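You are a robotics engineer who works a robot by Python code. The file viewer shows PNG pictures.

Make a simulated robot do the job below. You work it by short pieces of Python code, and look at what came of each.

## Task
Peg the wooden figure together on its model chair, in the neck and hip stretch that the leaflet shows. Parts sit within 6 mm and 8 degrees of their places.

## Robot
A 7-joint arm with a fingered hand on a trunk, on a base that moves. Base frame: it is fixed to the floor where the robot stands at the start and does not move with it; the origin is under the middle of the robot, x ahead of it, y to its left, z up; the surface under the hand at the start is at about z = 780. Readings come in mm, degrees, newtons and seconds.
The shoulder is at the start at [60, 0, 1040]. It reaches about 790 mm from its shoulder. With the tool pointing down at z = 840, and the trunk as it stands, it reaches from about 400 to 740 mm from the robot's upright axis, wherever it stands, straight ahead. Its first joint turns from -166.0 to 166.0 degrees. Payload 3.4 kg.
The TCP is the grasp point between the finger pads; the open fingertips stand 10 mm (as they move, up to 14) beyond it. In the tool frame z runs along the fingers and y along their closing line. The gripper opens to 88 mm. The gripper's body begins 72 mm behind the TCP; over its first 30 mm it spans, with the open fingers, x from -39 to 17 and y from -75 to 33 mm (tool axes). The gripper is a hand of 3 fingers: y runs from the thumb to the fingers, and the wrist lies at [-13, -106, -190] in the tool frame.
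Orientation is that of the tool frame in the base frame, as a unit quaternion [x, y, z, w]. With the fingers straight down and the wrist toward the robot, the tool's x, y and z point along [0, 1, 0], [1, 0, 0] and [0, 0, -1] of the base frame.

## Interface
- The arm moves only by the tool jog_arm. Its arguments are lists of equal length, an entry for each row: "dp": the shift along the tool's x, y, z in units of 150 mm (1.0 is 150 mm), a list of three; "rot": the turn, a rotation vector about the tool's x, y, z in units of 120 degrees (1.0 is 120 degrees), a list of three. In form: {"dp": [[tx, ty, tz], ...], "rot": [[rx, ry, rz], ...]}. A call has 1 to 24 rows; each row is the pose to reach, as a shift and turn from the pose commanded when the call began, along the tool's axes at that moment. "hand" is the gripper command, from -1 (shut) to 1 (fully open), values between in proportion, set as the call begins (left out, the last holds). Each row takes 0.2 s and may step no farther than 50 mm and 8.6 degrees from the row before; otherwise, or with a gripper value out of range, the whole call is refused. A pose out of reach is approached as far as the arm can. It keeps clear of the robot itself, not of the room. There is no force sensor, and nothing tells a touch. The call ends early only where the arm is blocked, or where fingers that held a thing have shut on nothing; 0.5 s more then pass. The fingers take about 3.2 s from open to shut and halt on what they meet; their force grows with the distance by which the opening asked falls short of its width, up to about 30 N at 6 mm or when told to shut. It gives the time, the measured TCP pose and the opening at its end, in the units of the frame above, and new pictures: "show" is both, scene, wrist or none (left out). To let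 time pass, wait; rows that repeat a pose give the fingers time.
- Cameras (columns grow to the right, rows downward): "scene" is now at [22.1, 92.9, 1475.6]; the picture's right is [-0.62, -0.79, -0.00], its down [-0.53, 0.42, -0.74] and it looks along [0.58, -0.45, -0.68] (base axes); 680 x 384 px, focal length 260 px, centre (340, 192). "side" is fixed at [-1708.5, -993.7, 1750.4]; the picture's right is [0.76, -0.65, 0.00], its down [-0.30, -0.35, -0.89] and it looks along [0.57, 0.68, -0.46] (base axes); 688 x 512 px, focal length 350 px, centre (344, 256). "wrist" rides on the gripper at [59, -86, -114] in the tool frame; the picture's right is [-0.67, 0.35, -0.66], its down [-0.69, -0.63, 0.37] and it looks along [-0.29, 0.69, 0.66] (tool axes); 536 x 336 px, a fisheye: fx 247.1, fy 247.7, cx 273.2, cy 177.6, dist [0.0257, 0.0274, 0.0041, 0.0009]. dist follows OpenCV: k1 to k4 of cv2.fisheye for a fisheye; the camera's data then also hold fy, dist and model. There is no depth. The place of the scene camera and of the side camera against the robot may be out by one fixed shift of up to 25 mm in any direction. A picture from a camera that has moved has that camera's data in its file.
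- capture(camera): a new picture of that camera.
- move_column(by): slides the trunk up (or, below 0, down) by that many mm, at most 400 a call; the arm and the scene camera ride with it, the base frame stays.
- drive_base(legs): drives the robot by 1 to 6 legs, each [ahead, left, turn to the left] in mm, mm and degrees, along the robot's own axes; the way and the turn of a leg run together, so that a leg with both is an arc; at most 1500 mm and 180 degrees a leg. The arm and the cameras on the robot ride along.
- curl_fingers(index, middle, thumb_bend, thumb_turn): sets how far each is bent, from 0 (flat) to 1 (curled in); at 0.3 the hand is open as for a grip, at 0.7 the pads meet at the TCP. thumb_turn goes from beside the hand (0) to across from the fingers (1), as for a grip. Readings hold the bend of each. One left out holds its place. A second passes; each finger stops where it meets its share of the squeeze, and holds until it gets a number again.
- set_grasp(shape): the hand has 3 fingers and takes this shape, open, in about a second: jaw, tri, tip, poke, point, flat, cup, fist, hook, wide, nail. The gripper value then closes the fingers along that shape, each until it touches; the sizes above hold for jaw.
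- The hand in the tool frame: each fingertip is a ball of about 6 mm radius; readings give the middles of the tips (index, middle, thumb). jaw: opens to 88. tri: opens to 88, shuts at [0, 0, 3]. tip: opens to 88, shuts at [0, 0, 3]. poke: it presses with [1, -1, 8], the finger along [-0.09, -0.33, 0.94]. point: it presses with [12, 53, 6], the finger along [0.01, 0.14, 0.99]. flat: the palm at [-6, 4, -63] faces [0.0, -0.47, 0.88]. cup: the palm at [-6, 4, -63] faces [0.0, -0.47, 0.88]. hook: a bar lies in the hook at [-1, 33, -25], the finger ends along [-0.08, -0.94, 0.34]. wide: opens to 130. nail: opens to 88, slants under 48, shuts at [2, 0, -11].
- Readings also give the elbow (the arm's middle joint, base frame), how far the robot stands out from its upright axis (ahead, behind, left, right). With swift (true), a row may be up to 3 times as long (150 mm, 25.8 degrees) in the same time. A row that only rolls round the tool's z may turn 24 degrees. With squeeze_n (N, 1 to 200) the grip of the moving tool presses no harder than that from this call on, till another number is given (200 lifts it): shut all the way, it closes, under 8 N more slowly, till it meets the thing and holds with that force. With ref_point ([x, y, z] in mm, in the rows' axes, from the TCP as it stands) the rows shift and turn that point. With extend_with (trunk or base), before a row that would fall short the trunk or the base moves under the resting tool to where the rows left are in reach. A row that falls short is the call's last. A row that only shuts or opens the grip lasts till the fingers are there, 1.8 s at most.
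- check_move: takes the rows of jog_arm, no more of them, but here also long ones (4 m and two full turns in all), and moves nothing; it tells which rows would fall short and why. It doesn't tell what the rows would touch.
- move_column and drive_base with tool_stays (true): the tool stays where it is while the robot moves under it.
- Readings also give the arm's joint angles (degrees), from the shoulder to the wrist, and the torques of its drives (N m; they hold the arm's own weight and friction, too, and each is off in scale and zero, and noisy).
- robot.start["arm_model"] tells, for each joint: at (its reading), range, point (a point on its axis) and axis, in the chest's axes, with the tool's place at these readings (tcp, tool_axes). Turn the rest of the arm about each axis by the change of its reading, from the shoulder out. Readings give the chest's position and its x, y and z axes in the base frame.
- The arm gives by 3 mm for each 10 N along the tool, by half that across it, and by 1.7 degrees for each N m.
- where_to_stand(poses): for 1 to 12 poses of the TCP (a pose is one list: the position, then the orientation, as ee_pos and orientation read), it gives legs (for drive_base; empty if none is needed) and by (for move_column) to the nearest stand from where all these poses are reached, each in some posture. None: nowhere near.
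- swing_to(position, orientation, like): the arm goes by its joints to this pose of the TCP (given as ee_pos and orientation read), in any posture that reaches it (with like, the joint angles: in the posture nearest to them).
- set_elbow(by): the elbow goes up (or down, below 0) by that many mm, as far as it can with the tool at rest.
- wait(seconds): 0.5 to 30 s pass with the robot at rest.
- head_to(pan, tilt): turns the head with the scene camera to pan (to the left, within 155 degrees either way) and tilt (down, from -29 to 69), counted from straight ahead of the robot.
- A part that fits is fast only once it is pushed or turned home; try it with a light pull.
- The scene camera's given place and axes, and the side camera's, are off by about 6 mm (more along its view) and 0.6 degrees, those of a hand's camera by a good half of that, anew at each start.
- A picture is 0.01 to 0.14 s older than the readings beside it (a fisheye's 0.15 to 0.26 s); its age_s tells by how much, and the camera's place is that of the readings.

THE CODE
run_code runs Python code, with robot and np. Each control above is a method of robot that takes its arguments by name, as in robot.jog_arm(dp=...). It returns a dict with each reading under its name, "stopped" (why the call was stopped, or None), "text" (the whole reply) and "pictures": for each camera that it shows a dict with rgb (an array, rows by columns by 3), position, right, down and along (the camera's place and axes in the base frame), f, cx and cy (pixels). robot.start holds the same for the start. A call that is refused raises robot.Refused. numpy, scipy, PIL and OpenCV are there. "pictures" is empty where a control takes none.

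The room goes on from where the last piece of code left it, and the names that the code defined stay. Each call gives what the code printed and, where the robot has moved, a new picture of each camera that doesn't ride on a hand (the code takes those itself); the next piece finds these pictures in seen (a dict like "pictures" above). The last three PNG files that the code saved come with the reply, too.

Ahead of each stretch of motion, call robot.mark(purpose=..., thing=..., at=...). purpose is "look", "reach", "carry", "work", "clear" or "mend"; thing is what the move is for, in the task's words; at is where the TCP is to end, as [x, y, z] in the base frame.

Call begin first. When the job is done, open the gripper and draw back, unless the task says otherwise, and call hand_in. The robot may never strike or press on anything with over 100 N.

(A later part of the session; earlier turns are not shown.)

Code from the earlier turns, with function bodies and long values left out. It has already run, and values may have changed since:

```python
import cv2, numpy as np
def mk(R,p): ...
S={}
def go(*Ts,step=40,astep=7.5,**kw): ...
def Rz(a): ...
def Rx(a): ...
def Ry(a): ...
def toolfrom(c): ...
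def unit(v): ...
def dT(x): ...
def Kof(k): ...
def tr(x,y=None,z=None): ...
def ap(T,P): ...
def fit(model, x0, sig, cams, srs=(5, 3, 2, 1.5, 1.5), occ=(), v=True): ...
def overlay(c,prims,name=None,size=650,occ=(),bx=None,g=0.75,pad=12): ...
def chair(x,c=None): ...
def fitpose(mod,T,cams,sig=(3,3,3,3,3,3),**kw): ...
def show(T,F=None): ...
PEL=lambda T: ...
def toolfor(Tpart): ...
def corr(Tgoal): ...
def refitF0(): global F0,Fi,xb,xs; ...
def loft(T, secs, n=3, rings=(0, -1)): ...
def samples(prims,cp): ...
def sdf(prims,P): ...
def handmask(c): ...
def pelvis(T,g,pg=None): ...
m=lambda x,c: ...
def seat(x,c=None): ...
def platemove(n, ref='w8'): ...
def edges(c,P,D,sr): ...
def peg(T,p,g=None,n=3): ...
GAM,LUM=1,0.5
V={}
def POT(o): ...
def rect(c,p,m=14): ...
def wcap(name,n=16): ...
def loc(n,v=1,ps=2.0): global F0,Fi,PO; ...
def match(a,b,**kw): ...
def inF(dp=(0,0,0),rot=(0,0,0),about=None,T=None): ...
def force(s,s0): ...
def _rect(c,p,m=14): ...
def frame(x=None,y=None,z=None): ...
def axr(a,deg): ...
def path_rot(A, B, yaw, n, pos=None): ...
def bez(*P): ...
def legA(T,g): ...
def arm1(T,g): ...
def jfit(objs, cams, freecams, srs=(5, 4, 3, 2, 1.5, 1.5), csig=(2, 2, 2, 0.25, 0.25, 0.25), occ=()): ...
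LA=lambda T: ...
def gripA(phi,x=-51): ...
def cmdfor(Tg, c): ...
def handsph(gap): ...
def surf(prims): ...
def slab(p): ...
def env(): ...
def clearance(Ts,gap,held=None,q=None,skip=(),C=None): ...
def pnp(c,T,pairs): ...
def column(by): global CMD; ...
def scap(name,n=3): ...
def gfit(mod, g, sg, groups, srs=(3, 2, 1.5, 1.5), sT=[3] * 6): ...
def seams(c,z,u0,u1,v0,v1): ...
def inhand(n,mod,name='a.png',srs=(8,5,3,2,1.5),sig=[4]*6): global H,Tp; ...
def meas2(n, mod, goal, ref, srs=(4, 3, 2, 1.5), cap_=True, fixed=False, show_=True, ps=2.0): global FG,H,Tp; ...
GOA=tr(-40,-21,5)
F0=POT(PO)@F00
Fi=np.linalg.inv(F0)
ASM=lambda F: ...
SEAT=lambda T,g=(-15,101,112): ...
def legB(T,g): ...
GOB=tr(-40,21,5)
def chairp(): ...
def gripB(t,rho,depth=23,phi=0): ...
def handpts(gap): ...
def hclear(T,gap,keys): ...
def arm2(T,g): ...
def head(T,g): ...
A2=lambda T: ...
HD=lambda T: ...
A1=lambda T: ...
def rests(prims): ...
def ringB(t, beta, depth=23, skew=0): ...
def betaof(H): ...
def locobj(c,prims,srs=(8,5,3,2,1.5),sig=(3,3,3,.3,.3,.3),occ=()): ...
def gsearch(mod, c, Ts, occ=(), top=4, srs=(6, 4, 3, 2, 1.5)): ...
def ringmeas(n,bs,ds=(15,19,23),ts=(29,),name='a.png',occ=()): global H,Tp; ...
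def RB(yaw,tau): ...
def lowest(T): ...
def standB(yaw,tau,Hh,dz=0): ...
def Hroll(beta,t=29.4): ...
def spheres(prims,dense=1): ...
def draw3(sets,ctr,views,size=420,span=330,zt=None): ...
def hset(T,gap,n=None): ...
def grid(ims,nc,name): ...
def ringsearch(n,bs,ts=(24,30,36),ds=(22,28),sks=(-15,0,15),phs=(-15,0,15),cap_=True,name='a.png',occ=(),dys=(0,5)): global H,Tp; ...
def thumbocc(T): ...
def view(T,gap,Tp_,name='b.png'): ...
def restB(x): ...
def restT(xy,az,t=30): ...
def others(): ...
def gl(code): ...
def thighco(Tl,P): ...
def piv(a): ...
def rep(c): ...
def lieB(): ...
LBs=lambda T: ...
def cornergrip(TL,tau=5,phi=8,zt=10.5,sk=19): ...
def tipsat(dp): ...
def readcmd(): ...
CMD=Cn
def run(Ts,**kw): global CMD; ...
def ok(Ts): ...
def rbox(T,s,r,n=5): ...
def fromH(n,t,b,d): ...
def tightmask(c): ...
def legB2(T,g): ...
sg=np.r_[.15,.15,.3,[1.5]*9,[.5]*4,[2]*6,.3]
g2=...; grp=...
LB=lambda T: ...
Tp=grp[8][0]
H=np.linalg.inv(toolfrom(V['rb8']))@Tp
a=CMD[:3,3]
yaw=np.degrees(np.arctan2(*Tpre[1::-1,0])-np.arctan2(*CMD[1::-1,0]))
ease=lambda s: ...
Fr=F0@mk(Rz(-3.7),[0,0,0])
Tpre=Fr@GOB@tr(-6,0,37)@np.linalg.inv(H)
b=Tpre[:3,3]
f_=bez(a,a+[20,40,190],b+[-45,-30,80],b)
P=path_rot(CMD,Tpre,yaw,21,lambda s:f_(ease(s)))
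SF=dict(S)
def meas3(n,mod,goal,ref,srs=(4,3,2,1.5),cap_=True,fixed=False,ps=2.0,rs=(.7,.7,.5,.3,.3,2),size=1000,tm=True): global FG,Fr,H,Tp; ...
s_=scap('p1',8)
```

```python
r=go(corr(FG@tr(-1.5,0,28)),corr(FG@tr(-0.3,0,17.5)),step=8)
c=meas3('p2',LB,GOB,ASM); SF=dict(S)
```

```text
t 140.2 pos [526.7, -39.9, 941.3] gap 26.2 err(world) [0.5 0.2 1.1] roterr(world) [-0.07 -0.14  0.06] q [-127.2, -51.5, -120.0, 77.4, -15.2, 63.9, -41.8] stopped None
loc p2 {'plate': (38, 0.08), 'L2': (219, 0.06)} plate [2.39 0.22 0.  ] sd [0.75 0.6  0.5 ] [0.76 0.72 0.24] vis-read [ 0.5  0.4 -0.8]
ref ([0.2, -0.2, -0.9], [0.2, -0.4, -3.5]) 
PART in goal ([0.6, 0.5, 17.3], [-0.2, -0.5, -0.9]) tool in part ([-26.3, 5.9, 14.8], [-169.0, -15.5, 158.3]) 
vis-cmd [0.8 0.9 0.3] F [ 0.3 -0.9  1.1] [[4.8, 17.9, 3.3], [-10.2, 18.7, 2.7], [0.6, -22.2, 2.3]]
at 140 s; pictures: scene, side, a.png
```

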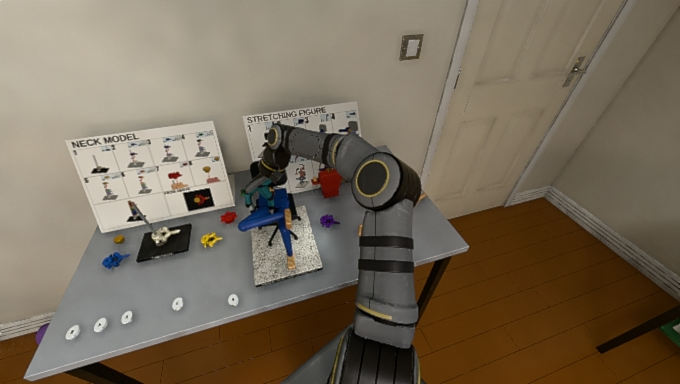

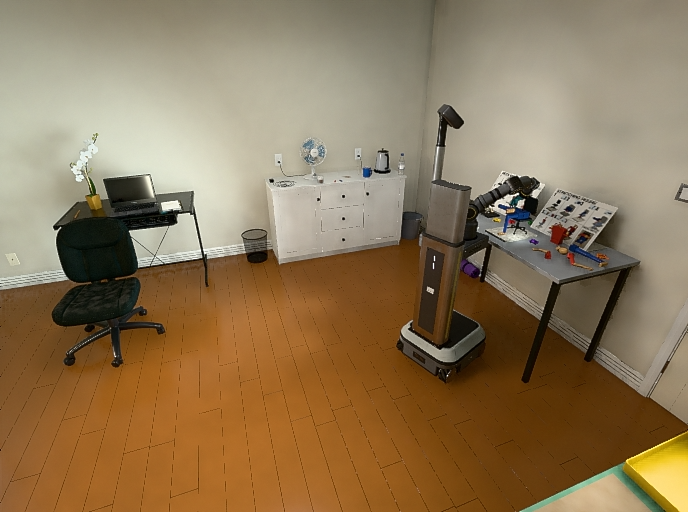

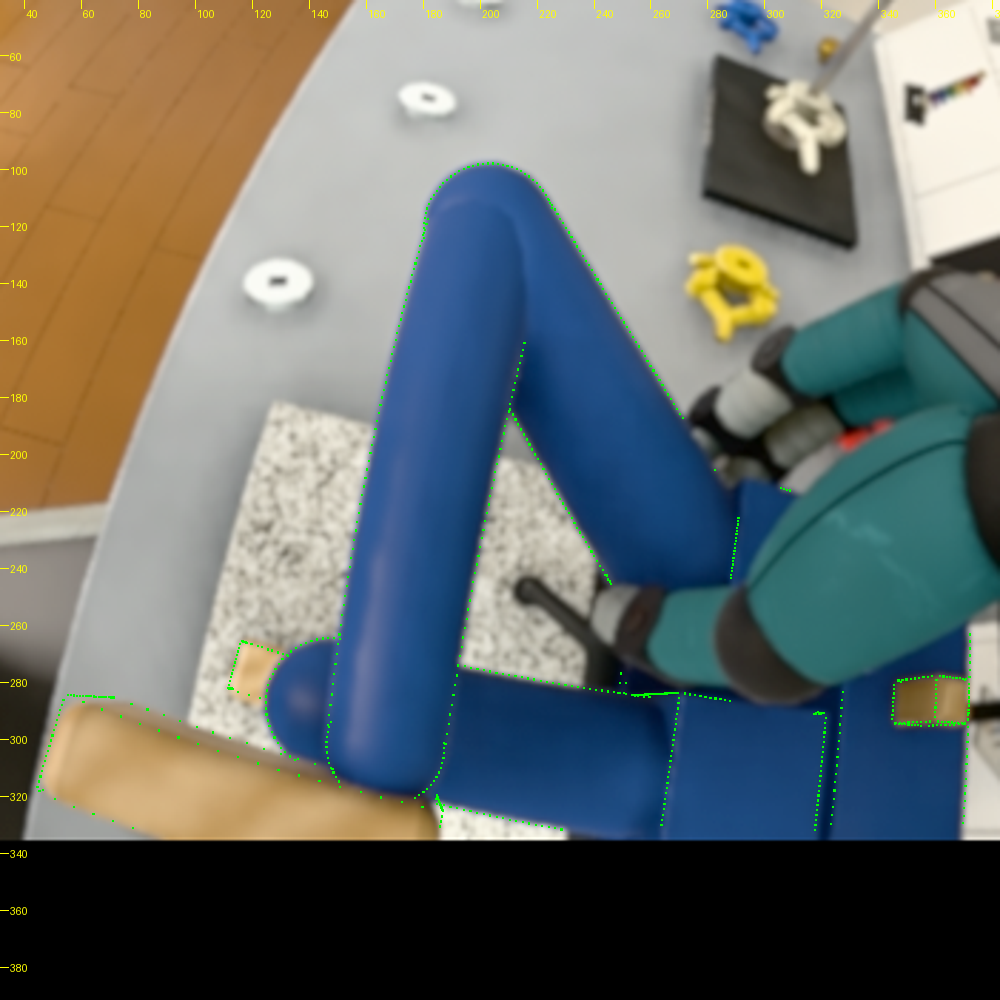

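```python
r=go(corr(FG@tr(0,0,15.5)),corr(FG@tr(0,0,10.5)),step=3)
c=meas3('p3',LB,GOB,ASM,srs=(8,5,3,2,1.5))
```

```text
t 141.3 pos [525.7, -40.3, 934.3] gap 26.2 err(world) [0.4 0.5 0.7] roterr(world) [-0.01  0.06 -0.06] q [-127.4, -52.7, -120.1, 76.9, -15.4, 64.5, -42.7] stopped None
loc p3 {'plate': (33, 0.09), 'L2': (221, 0.06)} plate [ 2.14  0.07 -0.06] sd [0.74 0.59 0.5 ] [0.76 0.71 0.24] vis-read [ 0.2 -0.  -0.4]
ref ([0.3, -0.1, -0.9], [0.2, -0.5, -3.5]) 
PART in goal ([-0.2, -1.1, 11.5], [-2.2, -0.7, 0.3]) tool in part ([-26.1, 6.2, 14.2], [-170.7, -17.1, 158.4]) 
vis-cmd [0.3 0.6 0.3] F [0.7 0.5 0.7] [[4.8, 17.9, 3.3], [-10.2, 18.7, 2.7], [0.6, -22.2, 2.3]]
at 141 s; pictures: scene, side, a.png
```

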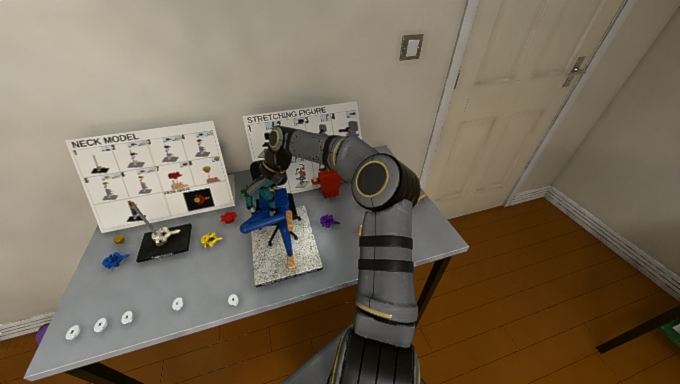

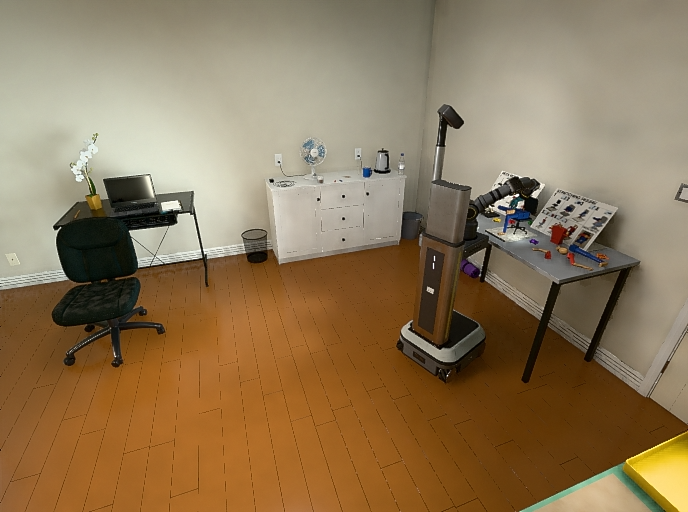

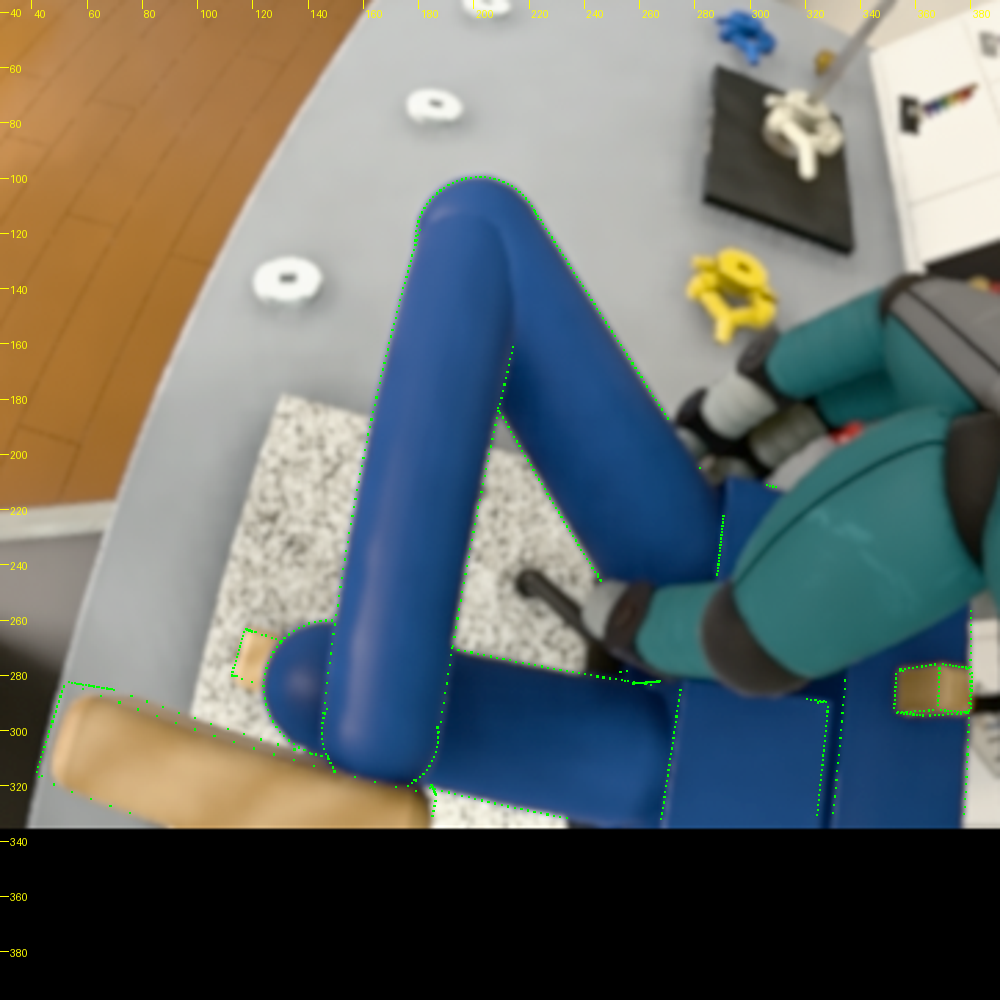

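```python
def refitB(n,ph=(0,-3,-6,-9,-12,3),ro=(0,3,-3),H0=None):
    global Tp,H
    c=V[n]; T=toolfrom(c)@(H if H0 is None else H0); p=np.array([-26,6,14.])
    mod=lambda T:LB(T)[:-1]+[LB(T)[-1][:-1]+(16,)]
    Tp=gsearch(mod,c,[T@tr(p)@mk(Ry(a)@Rx(b),[0,0,0])@tr(-p) for a in ph for b in ro],occ=ASM(Fr),top=6,srs=(4,3,2,1.5)); H=np.linalg.inv(toolfrom(c))@Tp; c['Tp']=Tp
    print('PART in goal',show(Tp,FG),'tool in part',show(np.linalg.inv(H))); overlay(c,LB(Tp)+ASM(Fr),'a.png',1000)
H2=np.linalg.inv(toolfrom(V['p2']))@V['p2']['Tp']
refitB('p2',H0=H2); refitB('p3',H0=H2)
```

```text
scores [np.float64(0.66), np.float64(0.66), np.float64(0.65), np.float64(0.65), np.float64(0.65), np.float64(0.65)]
PART in goal ([1.7, 1.6, 17.1], [2.7, -2.0, -1.0]) tool in part ([-26.8, 5.6, 15.3], [-165.5, -15.7, 157.4])
scores [np.float64(0.63), np.float64(0.63), np.float64(0.63), np.float64(0.62), np.float64(0.62), np.float64(0.62)]
PART in goal ([-0.2, -1.2, 11.6], [-2.4, -0.6, 0.2]) tool in part ([-26.0, 6.3, 14.1], [-170.9, -17.1, 158.5])
at 141 s; pictures: a.png
```

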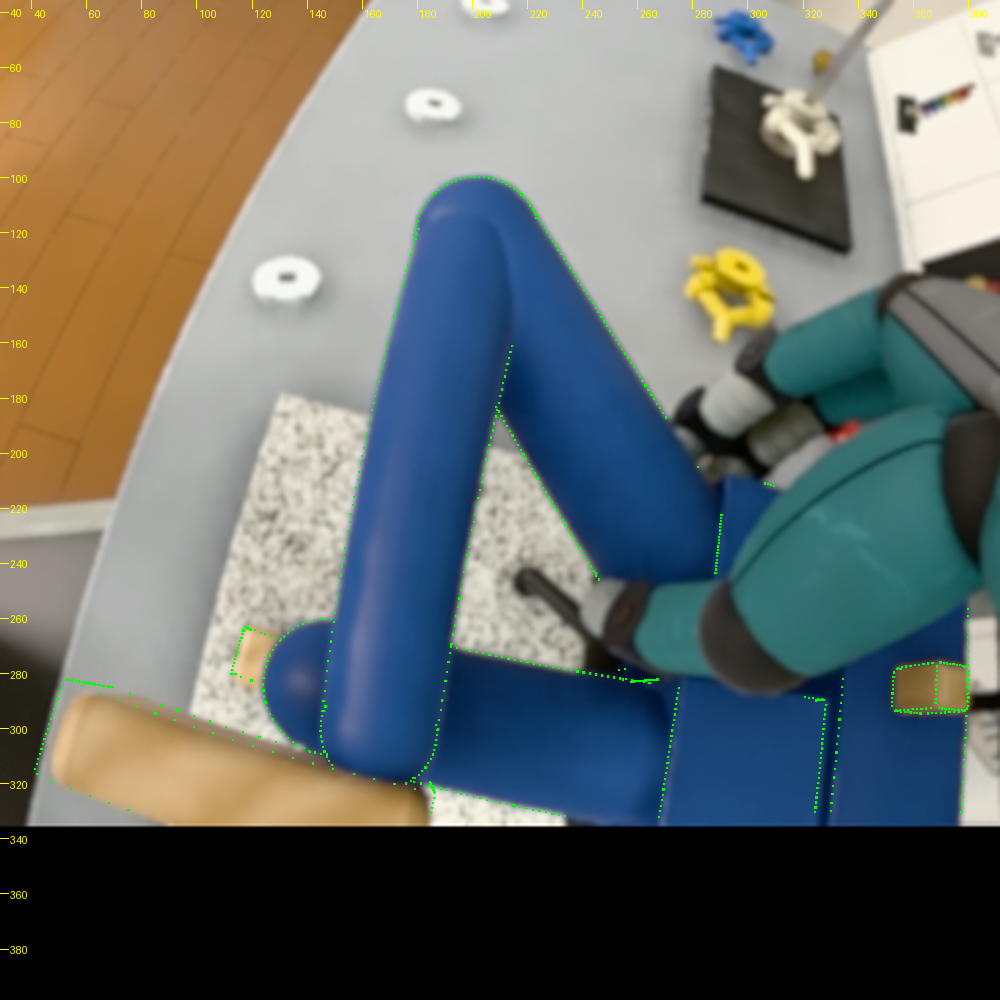

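```python
print(GAM,LUM)
_samples2=samples
def rb_samples(p,cp):
    T,h,r,n=p[1:]; C=ap(T,np.array([[i,j,k] for i in(-1,1) for j in(-1,1) for k in(-1,1)])*(h-r))-cp; w=unit(C.mean(0)); a=unit(np.cross(w,T[:3,0])); b=np.cross(w,a)
    th=np.linspace(0,2*np.pi,720,endpoint=False); e=np.cos(th)[:,None]*a+np.sin(th)[:,None]*b; x=C@e.T; z=(C@w)[:,None]
    an=np.arctan2(x,z)+np.arcsin(r/np.hypot(x,z)); k=an.argmax(0); an=an.max(0); N=np.cos(an)[:,None]*e-np.sin(an)[:,None]*w; Q=C[k]+r*N
    Q=np.roll(Q,-90,0); N=np.roll(N,-90,0); Q=np.vstack([Q,Q[:1]]); N=np.vstack([N,N[:1]]); u=Q/np.linalg.norm(Q,axis=1)[:,None]; s=np.r_[0,np.cumsum(np.linalg.norm(np.diff(u,axis=0),axis=1))]; t=np.linspace(0,s[-1],n,endpoint=False)
    Pq=np.stack([np.interp(t,s,Q[:,i]) for i in range(3)],1); Nq=np.stack([np.interp(t,s,N[:,i]) for i in range(3)],1); D=np.cross(Nq,Pq); return Pq+cp,D/np.linalg.norm(D,axis=1)[:,None]
def samples(prims,cp):
    Ps=[];Ds=[]
    for p in prims:
        if p[-1]==0: continue
        Pq,D=rb_samples(p,np.array(cp,float)) if p[0]=='rbox' else _samples2([p],cp); Ps.append(Pq); Ds.append(D)
    return np.vstack(Ps),np.vstack(Ds)
_sdf2=sdf
def sdf(prims,X):
    o=[p for p in prims if p[0]!='rbox']; d=_sdf2(o,X) if o else np.full(np.shape(X)[:-1],1e9)
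    for p in prims:
        if p[0]=='rbox':
            q=np.abs((X-p[1][:3,3])@p[1][:3,:3])-(p[2]-p[3]); d=np.minimum(d,np.linalg.norm(np.maximum(q,0),axis=-1)+np.minimum(q.max(-1),0)-p[3])
    return d
def rbox(T,c,s,r,n=40): return ('rbox',T@tr(c),np.array(s,float)/2,r,n)
def legB3(T,g): return legB2(T,g)[:-1]+[rbox(T,g[16:19],g[19:22],g[23],70)]
g3=np.r_[g2,2.5]; L0=LUM
grp3=[[g_[0],g_[1]] for g_ in grp]+[[toolfrom(V[n])@H2,[V[n]]] for n in('rb9','p1','p2','p3')]
LUM=0.0
g3,Ts_=gfit(legB3,g3,np.r_[sg,1],grp3,srs=(7,5,4,3)); grp3=[[T,g_[1]] for T,g_ in zip(Ts_,grp3)]
LUM=L0
g3,Ts_=gfit(legB3,g3,np.r_[sg,1],grp3,srs=(2,1.5,1.5)); grp3=[[T,g_[1]] for T,g_ in zip(Ts_,grp3)]
for T,cs in grp3[-3:]: print(show(T,cs[0]['Fr']@GOB),show(toolfrom(cs[0]),T))
grid([overlay(g_[1][0],legB3(g_[0],g3),size=700) for g_ in (grp3[4],grp3[-3],grp3[-2],grp3[-1])],2,'a.png')
```

```text
1 0.5
[35.1, 33.5, 32.4, -24.0, 3.0, 17.6, -82.0, 52.6, 34.3, -72.4, -46.2, 42.9, 15.2, 13.4, 12.6, 8.6, -89.5, -59.2, 42.8, 53.5, 14.1, 22.1, 10.3, 4.6]
([233.9, -476.7, 906.6], [-174.3, 9.6, -162.9])
([316.6, -481.7, 910.4], [86.6, -40.0, -56.8])
([362.9, -454.4, 848.8], [75.0, -7.4, -59.2])
([301.3, -533.1, 857.7], [70.9, -13.8, -62.2])
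([328.3, -484.5, 793.1], [37.3, 2.9, -46.6])
([321.9, -506.4, 789.3], [19.0, -8.5, -53.5])
([322.3, -503.7, 790.1], [-1.7, -19.6, -42.7])
([323.0, -501.2, 790.3], [-0.4, -18.4, -42.2])
([323.2, -501.1, 789.1], [-0.5, -18.5, -42.9])
([188.8, -462.9, 818.4], [-175.0, 10.7, -162.7])
([189.8, -461.6, 818.2], [-175.3, 11.2, -163.8])
([324.3, -495.8, 820.6], [-1.4, -21.4, -43.7])
([544.3, -54.6, 946.7], [-0.7, 0.5, -23.4])
([548.6, -56.4, 925.2], [-0.6, -0.5, -25.6])
([547.8, -57.0, 919.1], [-0.9, -1.4, -24.4])
[35.4, 33.5, 32.3, -24.0, 3.3, 16.9, -81.4, 52.3, 33.7, -71.9, -45.9, 43.3, 15.6, 13.7, 12.8, 8.6, -88.7, -58.8, 43.3, 53.5, 14.0, 22.4, 10.3, 4.8]
([233.9, -476.2, 906.7], [-174.0, 9.9, -162.4])
([316.7, -480.8, 910.8], [87.1, -39.9, -57.0])
([363.0, -453.5, 849.6], [75.7, -7.3, -59.2])
([301.4, -532.2, 858.3], [71.5, -13.6, -62.2])
([327.8, -484.1, 793.8], [37.7, 3.1, -46.8])
([322.0, -506.2, 789.9], [19.4, -9.1, -53.5])
([322.6, -503.1, 790.2], [-0.4, -19.8, -42.7])
([322.5, -500.9, 790.9], [0.0, -18.4, -42.4])
([322.7, -501.0, 789.5], [0.0, -18.4, -43.2])
([188.8, -461.4, 819.2], [-174.6, 10.8, -162.7])
([189.7, -460.5, 818.4], [-175.0, 11.5, -163.6])
([323.8, -495.6, 821.8], [-1.4, -21.8, -43.7])
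([544.1, -54.5, 947.9], [-0.4, 0.4, -23.4])
([548.3, -56.4, 926.3], [-0.1, -0.6, -25.7])
([547.5, -57.0, 920.2], [-0.4, -1.4, -24.5])
([-4.7, 0.6, 38.7], [-0.1, 1.0, 1.5]) ([-26.5, 6.1, 14.3], [-169.6, -14.9, 157.4])
([0.3, 0.4, 17.4], [-0.3, -0.2, -0.9]) ([-26.1, 6.0, 14.5], [-169.2, -15.1, 158.3])
([0.0, -0.5, 11.2], [-0.6, -0.9, 0.3]) ([-26.2, 6.0, 14.4], [-169.0, -16.7, 157.9])
at 141 s; pictures: a.png
```

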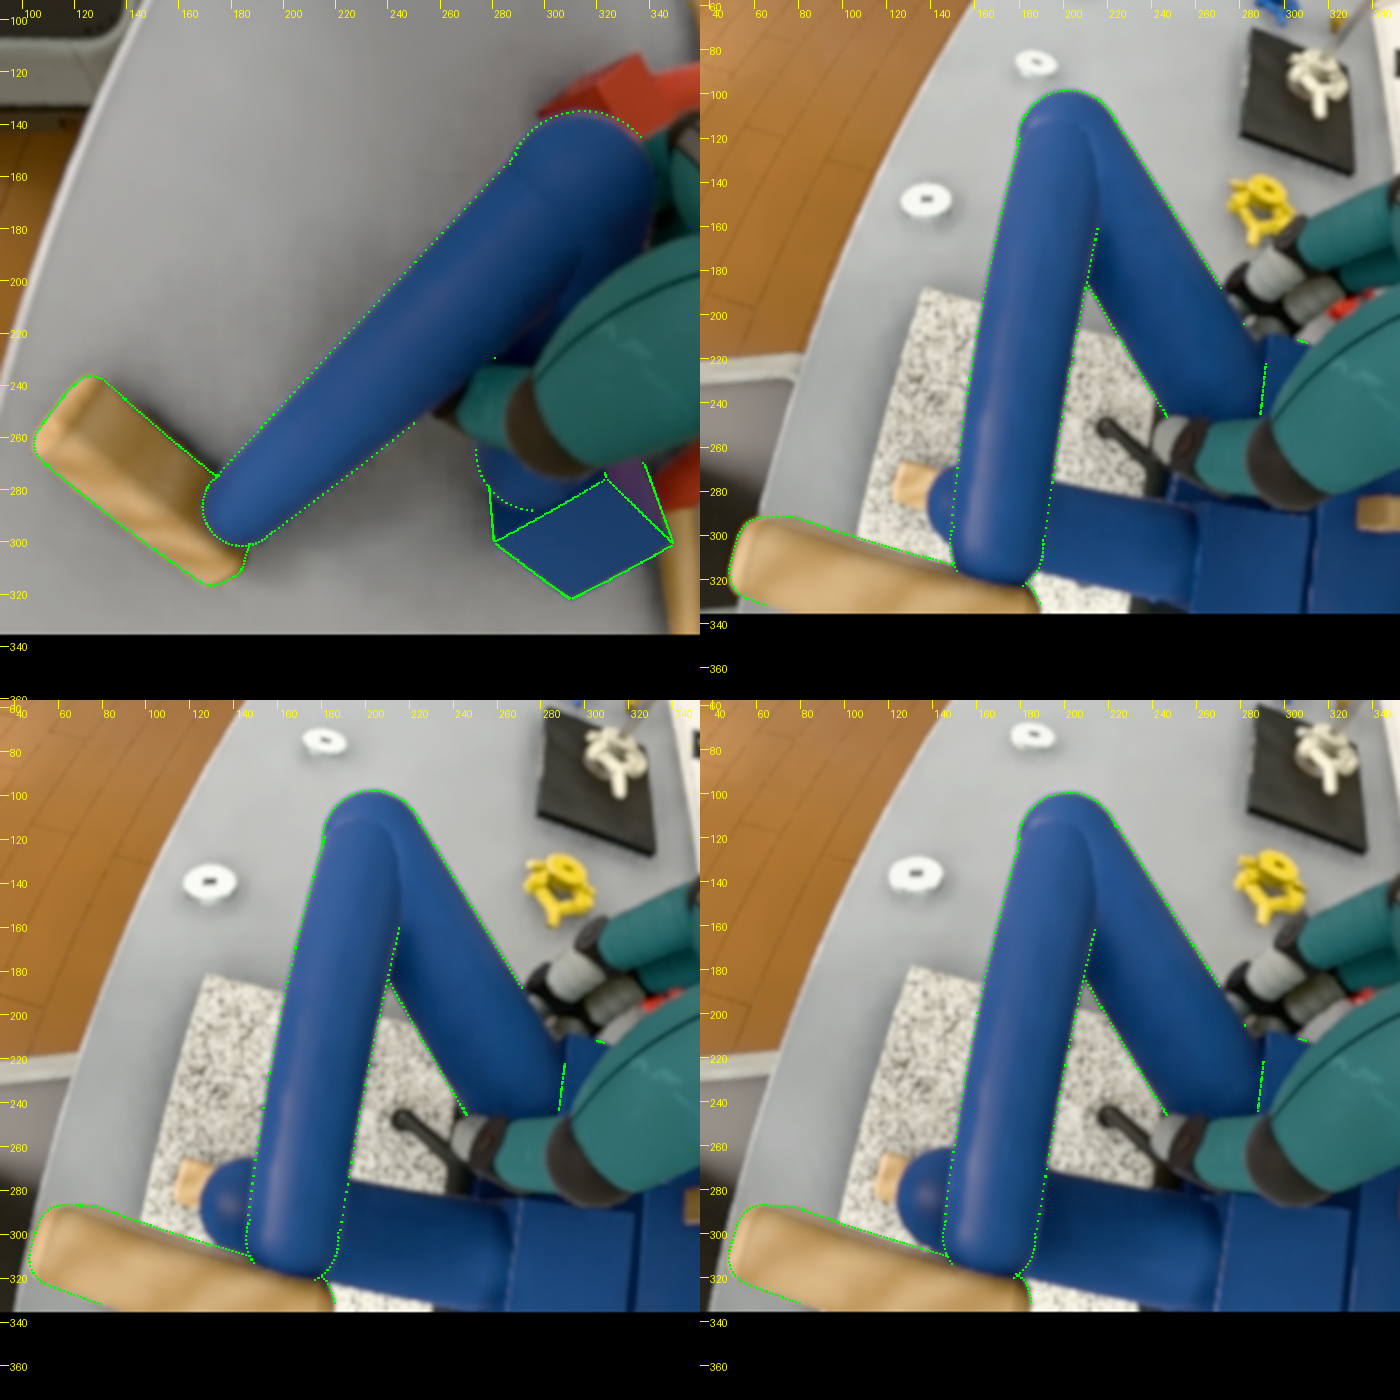

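```python
LB=lambda T:legB3(T,g3); Tp=grp3[-1][0]; H=np.linalg.inv(toolfrom(V['p3']))@Tp
robot.mark(purpose='work',thing='crossed leg',at=(CMD[:3,3]-[0,0,10]).round().tolist())
yax=F0[:3,:3].T@CMD[:3,1]; print(yax)
r=go(inF((0,0,-4),6*np.array([0.25,0.97,0])),step=2,astep=2.1,squeeze_n=19)
c=meas3('p4',LB,GOB,ASM,srs=(12,8,5,3,2,1.5))
```

```text
[ 0.37   0.911 -0.181]
t 142.2 pos [527.0, -41.4, 929.2] gap 25.9 err(world) [ 1.7 -0.6 -0.4] roterr(world) [-0.38 -0.05  0.18] q [-130.4, -57.0, -121.3, 70.3, -14.6, 70.9, -42.0] stopped None
loc p4 {'plate': (41, 0.08), 'L2': (222, 0.06)} plate [ 1.97  0.2  -0.02] sd [0.72 0.54 0.41] [0.68 0.4  0.15] vis-read [-0.7  0.8  1. ]
ref ([0.8, 0.0, -0.3], [0.6, -0.3, -3.4]) 
PART in goal ([-0.2, -0.7, 5.2], [-1.0, 2.1, 0.2]) tool in part ([-26.7, 6.1, 14.5], [-169.4, -18.5, 158.1]) 
vis-cmd [0.8 0.5 0.5] F [ 2.4 -0.3 -0.2] [[3.8, 18.0, 2.9], [-10.2, 18.7, 2.7], [0.0, -21.2, 1.5]]
at 142 s; pictures: scene, side, a.png
```

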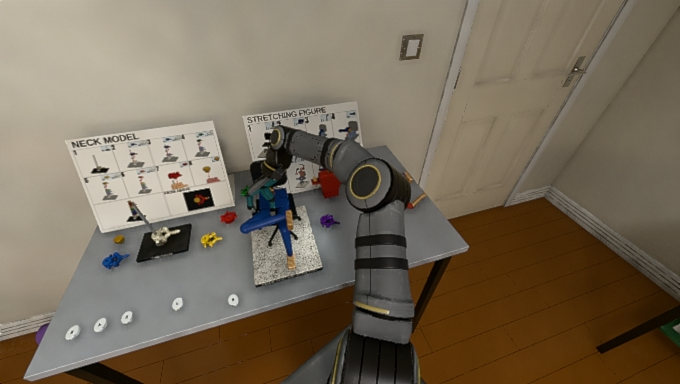

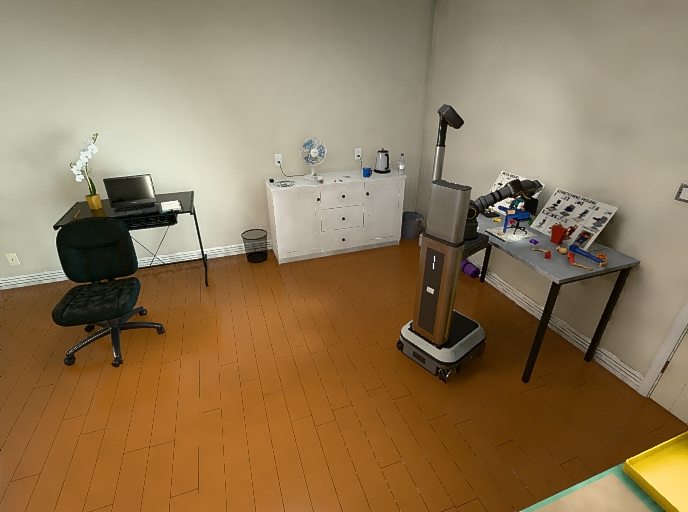

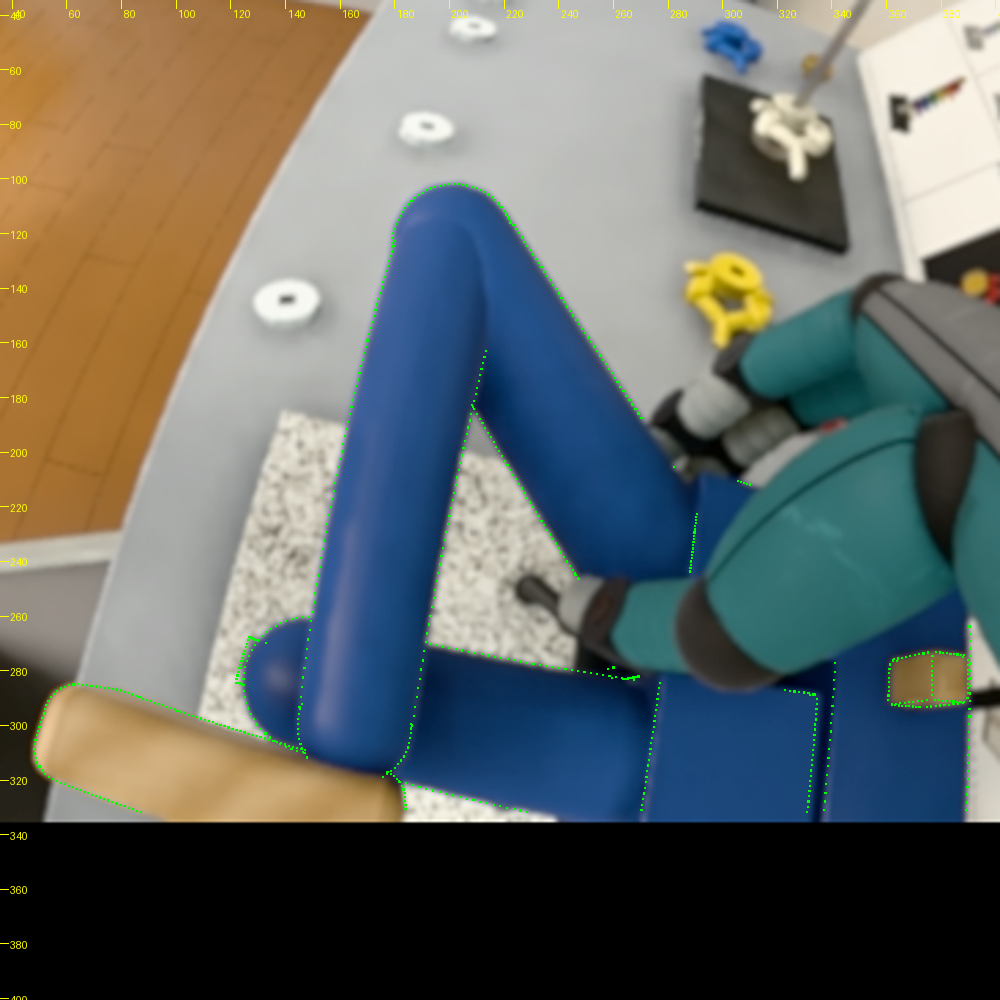

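```python
r=go(inF((0.6,0,-7.3)),step=2.5)
c=meas3('p5',LB,GOB,ASM,srs=(12,8,5,3,2,1.5))
```

```text
t 143.4 pos [526.1, -41.8, 923.2] gap 25.9 err(world) [ 0.2 -0.8  0.9] roterr(world) [-0.16 -0.01 -0.01] q [-130.5, -57.9, -121.5, 70.2, -14.9, 70.4, -42.2] stopped None
loc p5 {'plate': (35, 0.08), 'L2': (225, 0.06)} plate [ 1.59  0.05 -0.11] sd [0.68 0.52 0.43] [0.65 0.41 0.17] vis-read [0.1 2.1 0.5]
ref ([0.7, -0.1, -0.6], [0.2, -0.2, -3.3]) 
PART in goal ([-0.3, -0.1, -0.2], [-1.2, 0.5, -0.1]) tool in part ([-26.3, 6.2, 14.4], [-169.1, -20.9, 158.3]) 
vis-cmd [-0.2  1.3  1.3] F [ 1.6 -0.2  2.9] [[3.8, 18.0, 2.9], [-9.4, 18.4, 2.4], [0.6, -21.2, 2.8]]
at 143 s; pictures: scene, side, a.png
```

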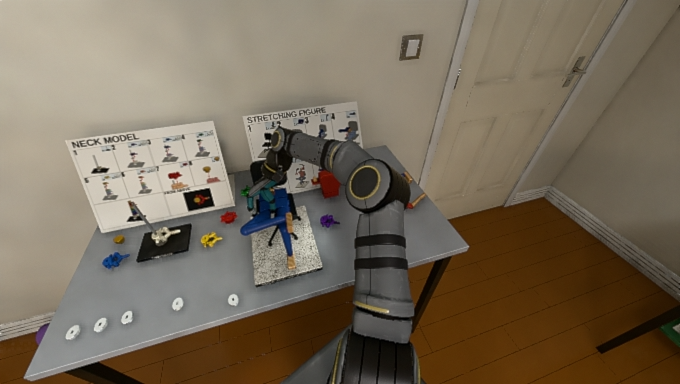

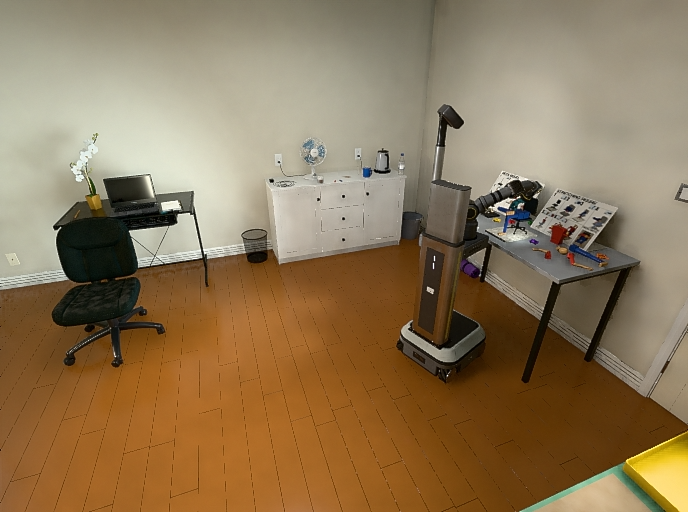

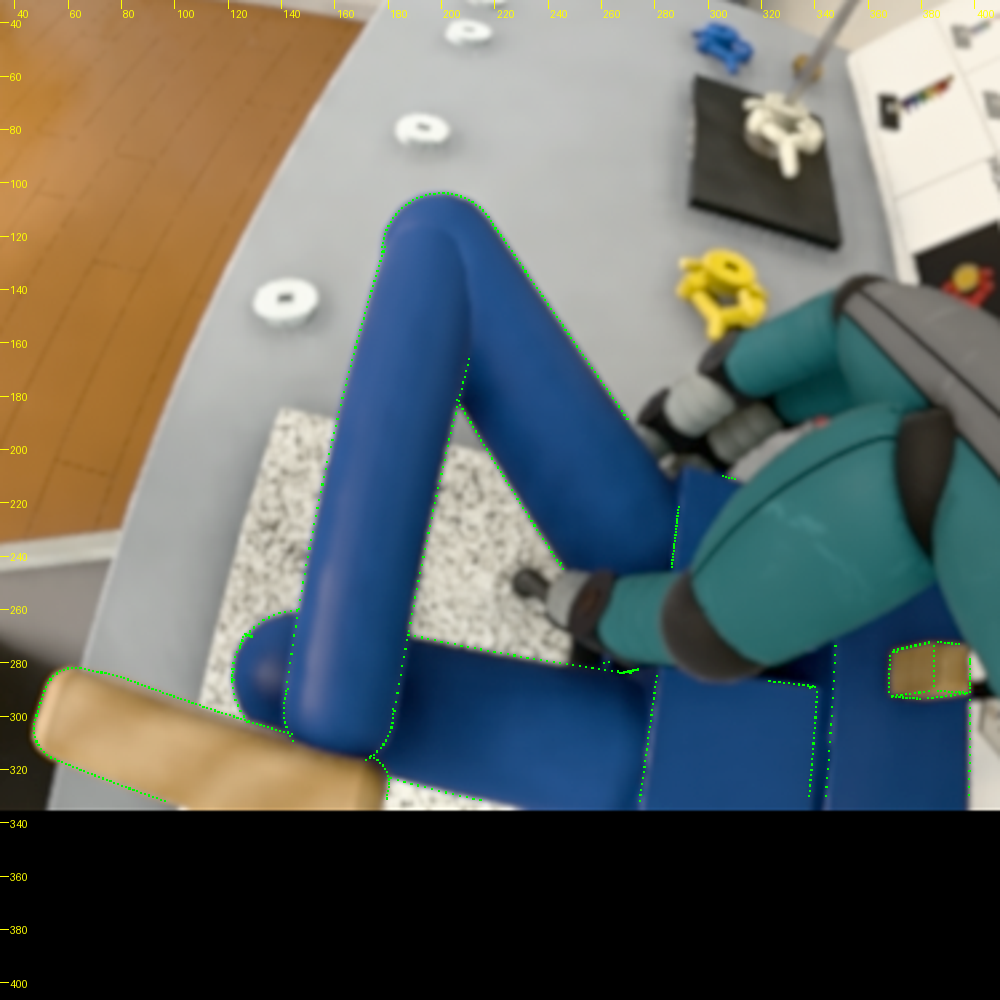

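```python
r=go(inF((0,0,-2.0)),inF((0.3,0,-0.5),(0,0,3.3),about=Fr[:3,3]),step=2.1)
c=meas3('p6',LB,GOB,ASM,srs=(8,5,3,2,1.5))
Fr=fitpose(ASM,F0@mk(Rz(-1),[0,0,0]),[c],sig=(.7,.7,.5,.3,.3,3),occ=LB(Tp),srs=(8,5,3,2,1.5)); FG=Fr@GOB; print(show(Fr,F0),show(Tp,FG),show(Tp,F0@GOB)); overlay(c,LB(Tp)+ASM(Fr),'a.png',1000)
```

```text
t 144.8 pos [524.9, -42.8, 923.7] gap 26.6 err(world) [1.6 1.2 1.9] roterr(world) [ 0.19  0.05 -0.23] q [-131.0, -59.0, -121.1, 68.5, -15.5, 73.0, -44.7] stopped None
loc p6 {'plate': (27, 0.09), 'L2': (212, 0.06)} plate [ 1.9   0.08 -0.11] sd [0.71 0.56 0.49] [0.7  0.48 0.21] vis-read [-0.6  0.4 -0.6]
ref ([0.7, -0.1, -0.9], [0.1, -0.3, -3.3]) 
PART in goal ([-0.2, -0.4, -0.1], [-1.0, 0.5, 4.3]) tool in part ([-26.9, 5.4, 14.2], [-168.9, -21.4, 156.7]) 
vis-cmd [0.3 1.9 1.2] F [1.8 2.  2.8] [[4.2, 19.5, 3.1], [-9.5, 19.4, 1.9], [0.6, -20.3, 1.9]]
x [0.68, -0.1, -0.86, 0.1, -0.33, -2.26] 
 sd [0.07, 0.2, 0.15, 0.25, 0.11, 0.07] med 0.23 n 81
([0.7, -0.1, -0.9], [0.1, -0.3, -3.3]) ([-0.2, -0.5, -0.1], [-1.0, 0.5, 4.3]) ([1.7, 1.7, -1.2], [-0.9, 0.2, 1.1])
at 145 s; pictures: scene, side, a.png
```

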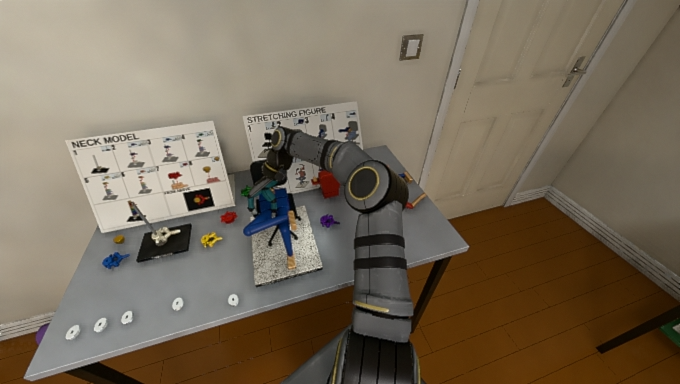

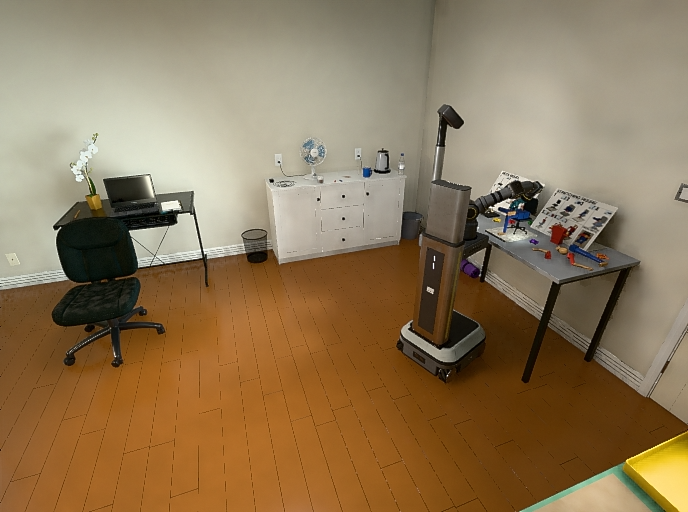

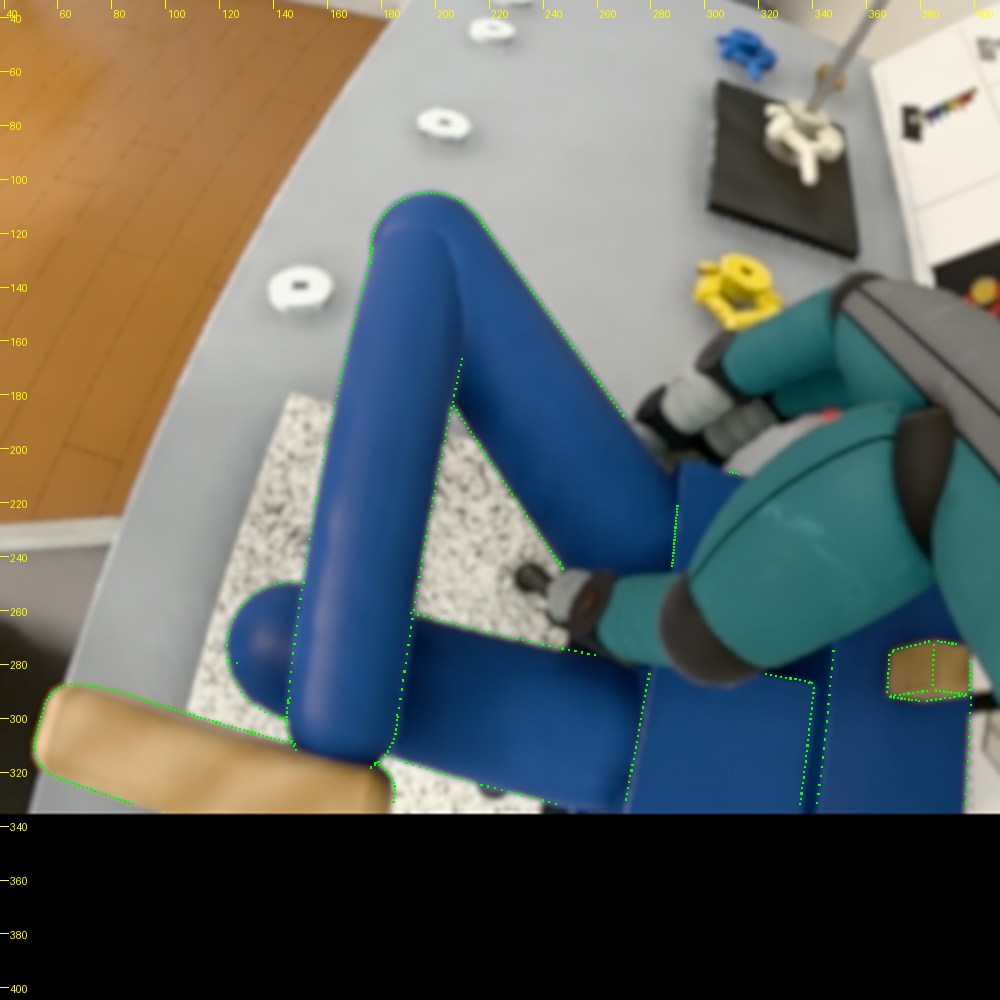

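```python
r=go(inF((0.7,0,2.3),(-0.7,-2.6,0)),inF((1.0,-1.2,2.6),(-0.7,-2.6,-0.8)),step=3)
def refFr(c,mod,goal,ref,ys=(-3,-1.5,0,1.5)):
    global Fr,FG
    Fs=[fitpose(ref,F0@mk(Rz(y),[0,0,0]),[c],sig=(.7,.7,.5,.3,.3,3),occ=mod(Tp),srs=(6,4,3,2,1.5),v=False) for y in ys]; print([show(F,F0)[1][2] for F in Fs]); Fr=Fs[int(np.argsort([show(F,F0)[1][2] for F in Fs])[len(Fs)//2])]
    FG=Fr@goal; c['Fr']=Fr; print(show(Fr,F0),show(Tp,FG),show(Tp,F0@goal)); overlay(c,mod(Tp)+ref(Fr),'a.png',1000)
c=meas3('p7',LB,GOB,ASM,srs=(8,5,3,2,1.5)); refFr(c,LB,GOB,ASM)
```

```text
t 145.7 pos [524.2, -45.4, 924.0] gap 25.6 err(world) [ 0.4  0.1 -0.4] roterr(world) [-0.11  0.05  0.18] q [-130.0, -55.7, -122.4, 72.1, -14.1, 69.5, -45.8] stopped None
loc p7 {'plate': (22, 0.06), 'L2': (213, 0.05)} plate [ 1.9   0.08 -0.11] sd [0.6  0.24 0.31] [0. 0. 0.] vis-read [-0.7  2.3 -0.4]
ref ([0.7, -0.5, -1.2], [-0.2, -0.2, -2.9]) 
PART in goal ([-0.5, -0.6, 0.5], [-0.4, 0.3, 4.0]) tool in part ([-26.9, 5.3, 14.5], [-169.0, -18.6, 156.6]) 
vis-cmd [-1.2  2.1 -0.8] F [-1.6  2.2 -0.6] [[5.0, 18.7, 3.1], [-9.4, 19.8, 2.8], [0.6, -20.3, 1.9]]
[-2.9, -3.0, -0.5, 0.9]
([-0.4, -0.7, -0.1], [-0.3, -0.4, -0.5]) ([1.5, 1.2, -0.5], [-0.3, 0.4, 1.6]) ([1.3, 0.9, -0.9], [-0.6, 0.1, 1.1])
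at 146 s; pictures: scene, side, a.png
```

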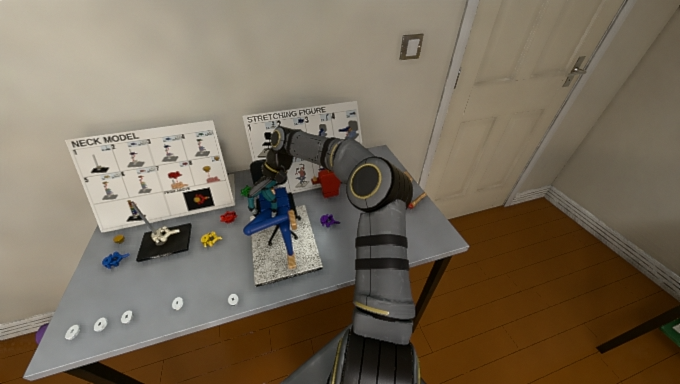

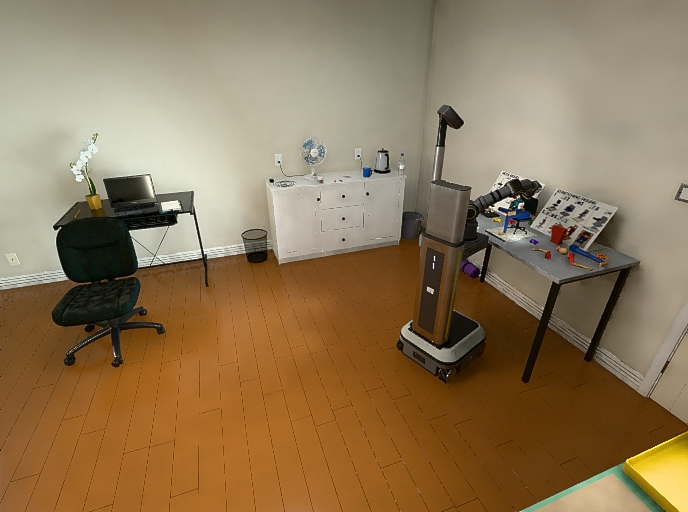

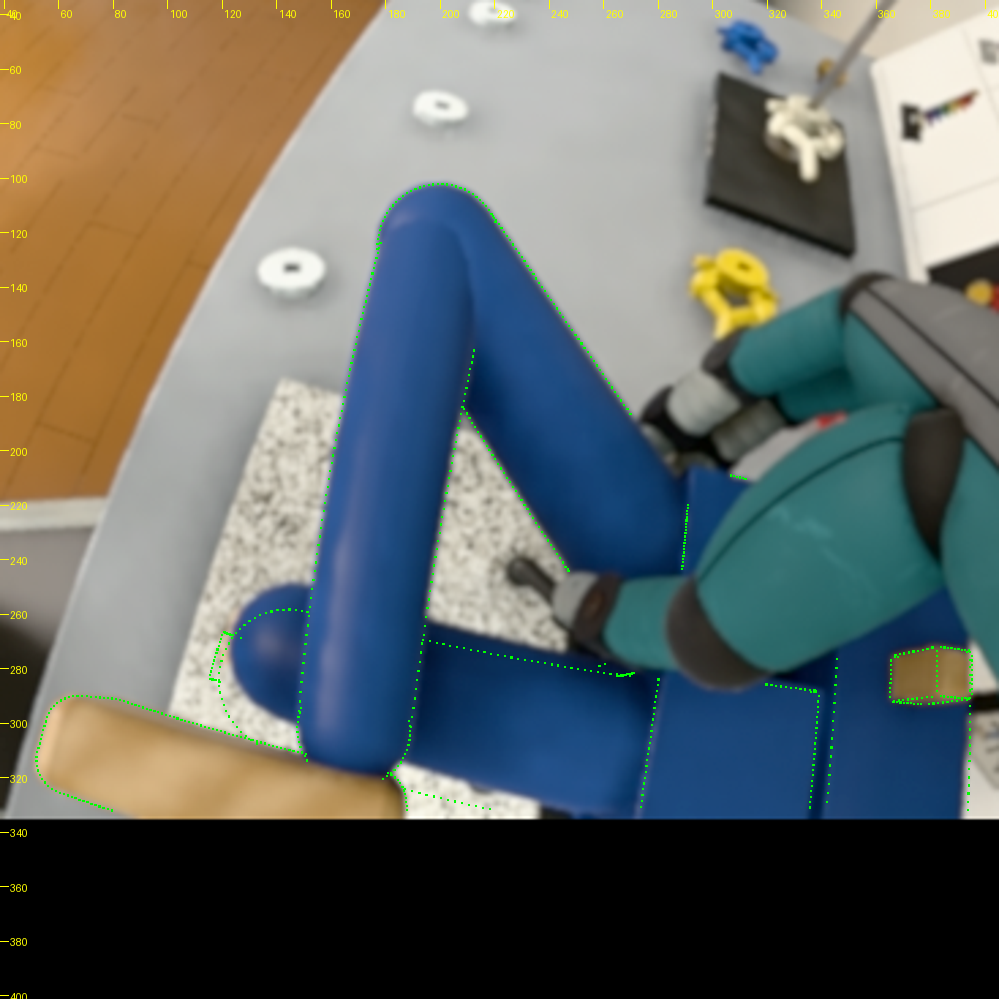

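```python
def joints(cams,x0,mods,sig=None,occ=(),srs=(6,4,3,2,1.5),v=True):
    # x: base shift(3), tilt(2), then yaw of each part
    return fit(lambda x,c:mods(x),x0,[.7,.7,.5,.3,.3]+[3]*(len(x0)-5) if sig is None else sig,cams,srs=srs,occ=occ,v=v)
RZ=lambda a:mk(Rz(a),[0,0,0])
def pelT(x): return F0@dT(np.r_[x[:5],0])@RZ(x[5])
def asm3(x): Fq=pelT(x); return PEL(Fq)+LA(Fq@GOA@RZ(x[6]))+LB(Fq@GOB@RZ(x[7]))
for n,yb in(('p5',0),('p6',4),('p7',4)): xj=joints([V[n]],[0,0,0,0,0,-3.2,0,yb],asm3)
r=go(inF((0.3,-2.2,-0.5)),step=1.2)
c=wcap('p8'); tightmask(c); loc('p8'); Tp=fitpose(LB,toolfrom(c)@H,[c],srs=(8,5,3,2,1.5),v=False); H=np.linalg.inv(toolfrom(c))@Tp; print(show(Tp,F0@GOB),force(S,SF))
yp=np.degrees(np.arctan2(*(-(Fi@Tp)[1::-1,3]))-np.arctan2(-21,40)); print(yp)
xj=joints([c],[0,0,0,0,0,yp,0,show(Tp,F0)[1][2]-yp],asm3,srs=(9,6,4,3,2,1.5)); overlay(c,asm3(xj),'a.png',1000)
```

```text
x [0.37, -0.2, -0.52, -0.08, -0.18, -3.36, 0.08, -0.19] 
 sd [0.05, 0.09, 0.11, 0.09, 0.07, 0.09, 0.12, 0.1] med 0.21 n 212
x [0.64, -0.31, -0.92, -0.2, -0.23, -3.25, -0.1, 4.24] 
 sd [0.05, 0.1, 0.12, 0.1, 0.08, 0.09, 0.12, 0.1] med 0.19 n 210
x [0.51, -0.34, -1.01, 0.01, -0.16, -2.34, -1.03, 3.44] 
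 sd [0.04, 0.09, 0.11, 0.08, 0.07, 0.08, 0.11, 0.1] med 0.19 n 221
t 146.3 pos [523.7, -45.9, 924.8] gap 25.6 err(world) [0.4 1.7 0.9] roterr(world) [0.14 0.07 0.13] q [-130.0, -55.9, -122.4, 71.9, -14.1, 69.7, -45.8] stopped None
loc p8 {'plate': (22, 0.08), 'L2': (216, 0.05)} plate [ 1.9   0.08 -0.11] sd [0.6  0.24 0.31] [0. 0. 0.] vis-read [-0.5  2.1 -1.1]
([0.9, -1.0, -0.3], [-2.1, 0.6, 0.3]) [-3.1  4.7 -0.8]
0.5864419294553201
x [0.69, -0.75, -1.12, -0.35, 0.23, -1.06, -2.18, 1.49] 
 sd [0.05, 0.09, 0.12, 0.09, 0.07, 0.1, 0.14, 0.12] med 0.23 n 221
at 146 s; pictures: scene, side, a.png
```

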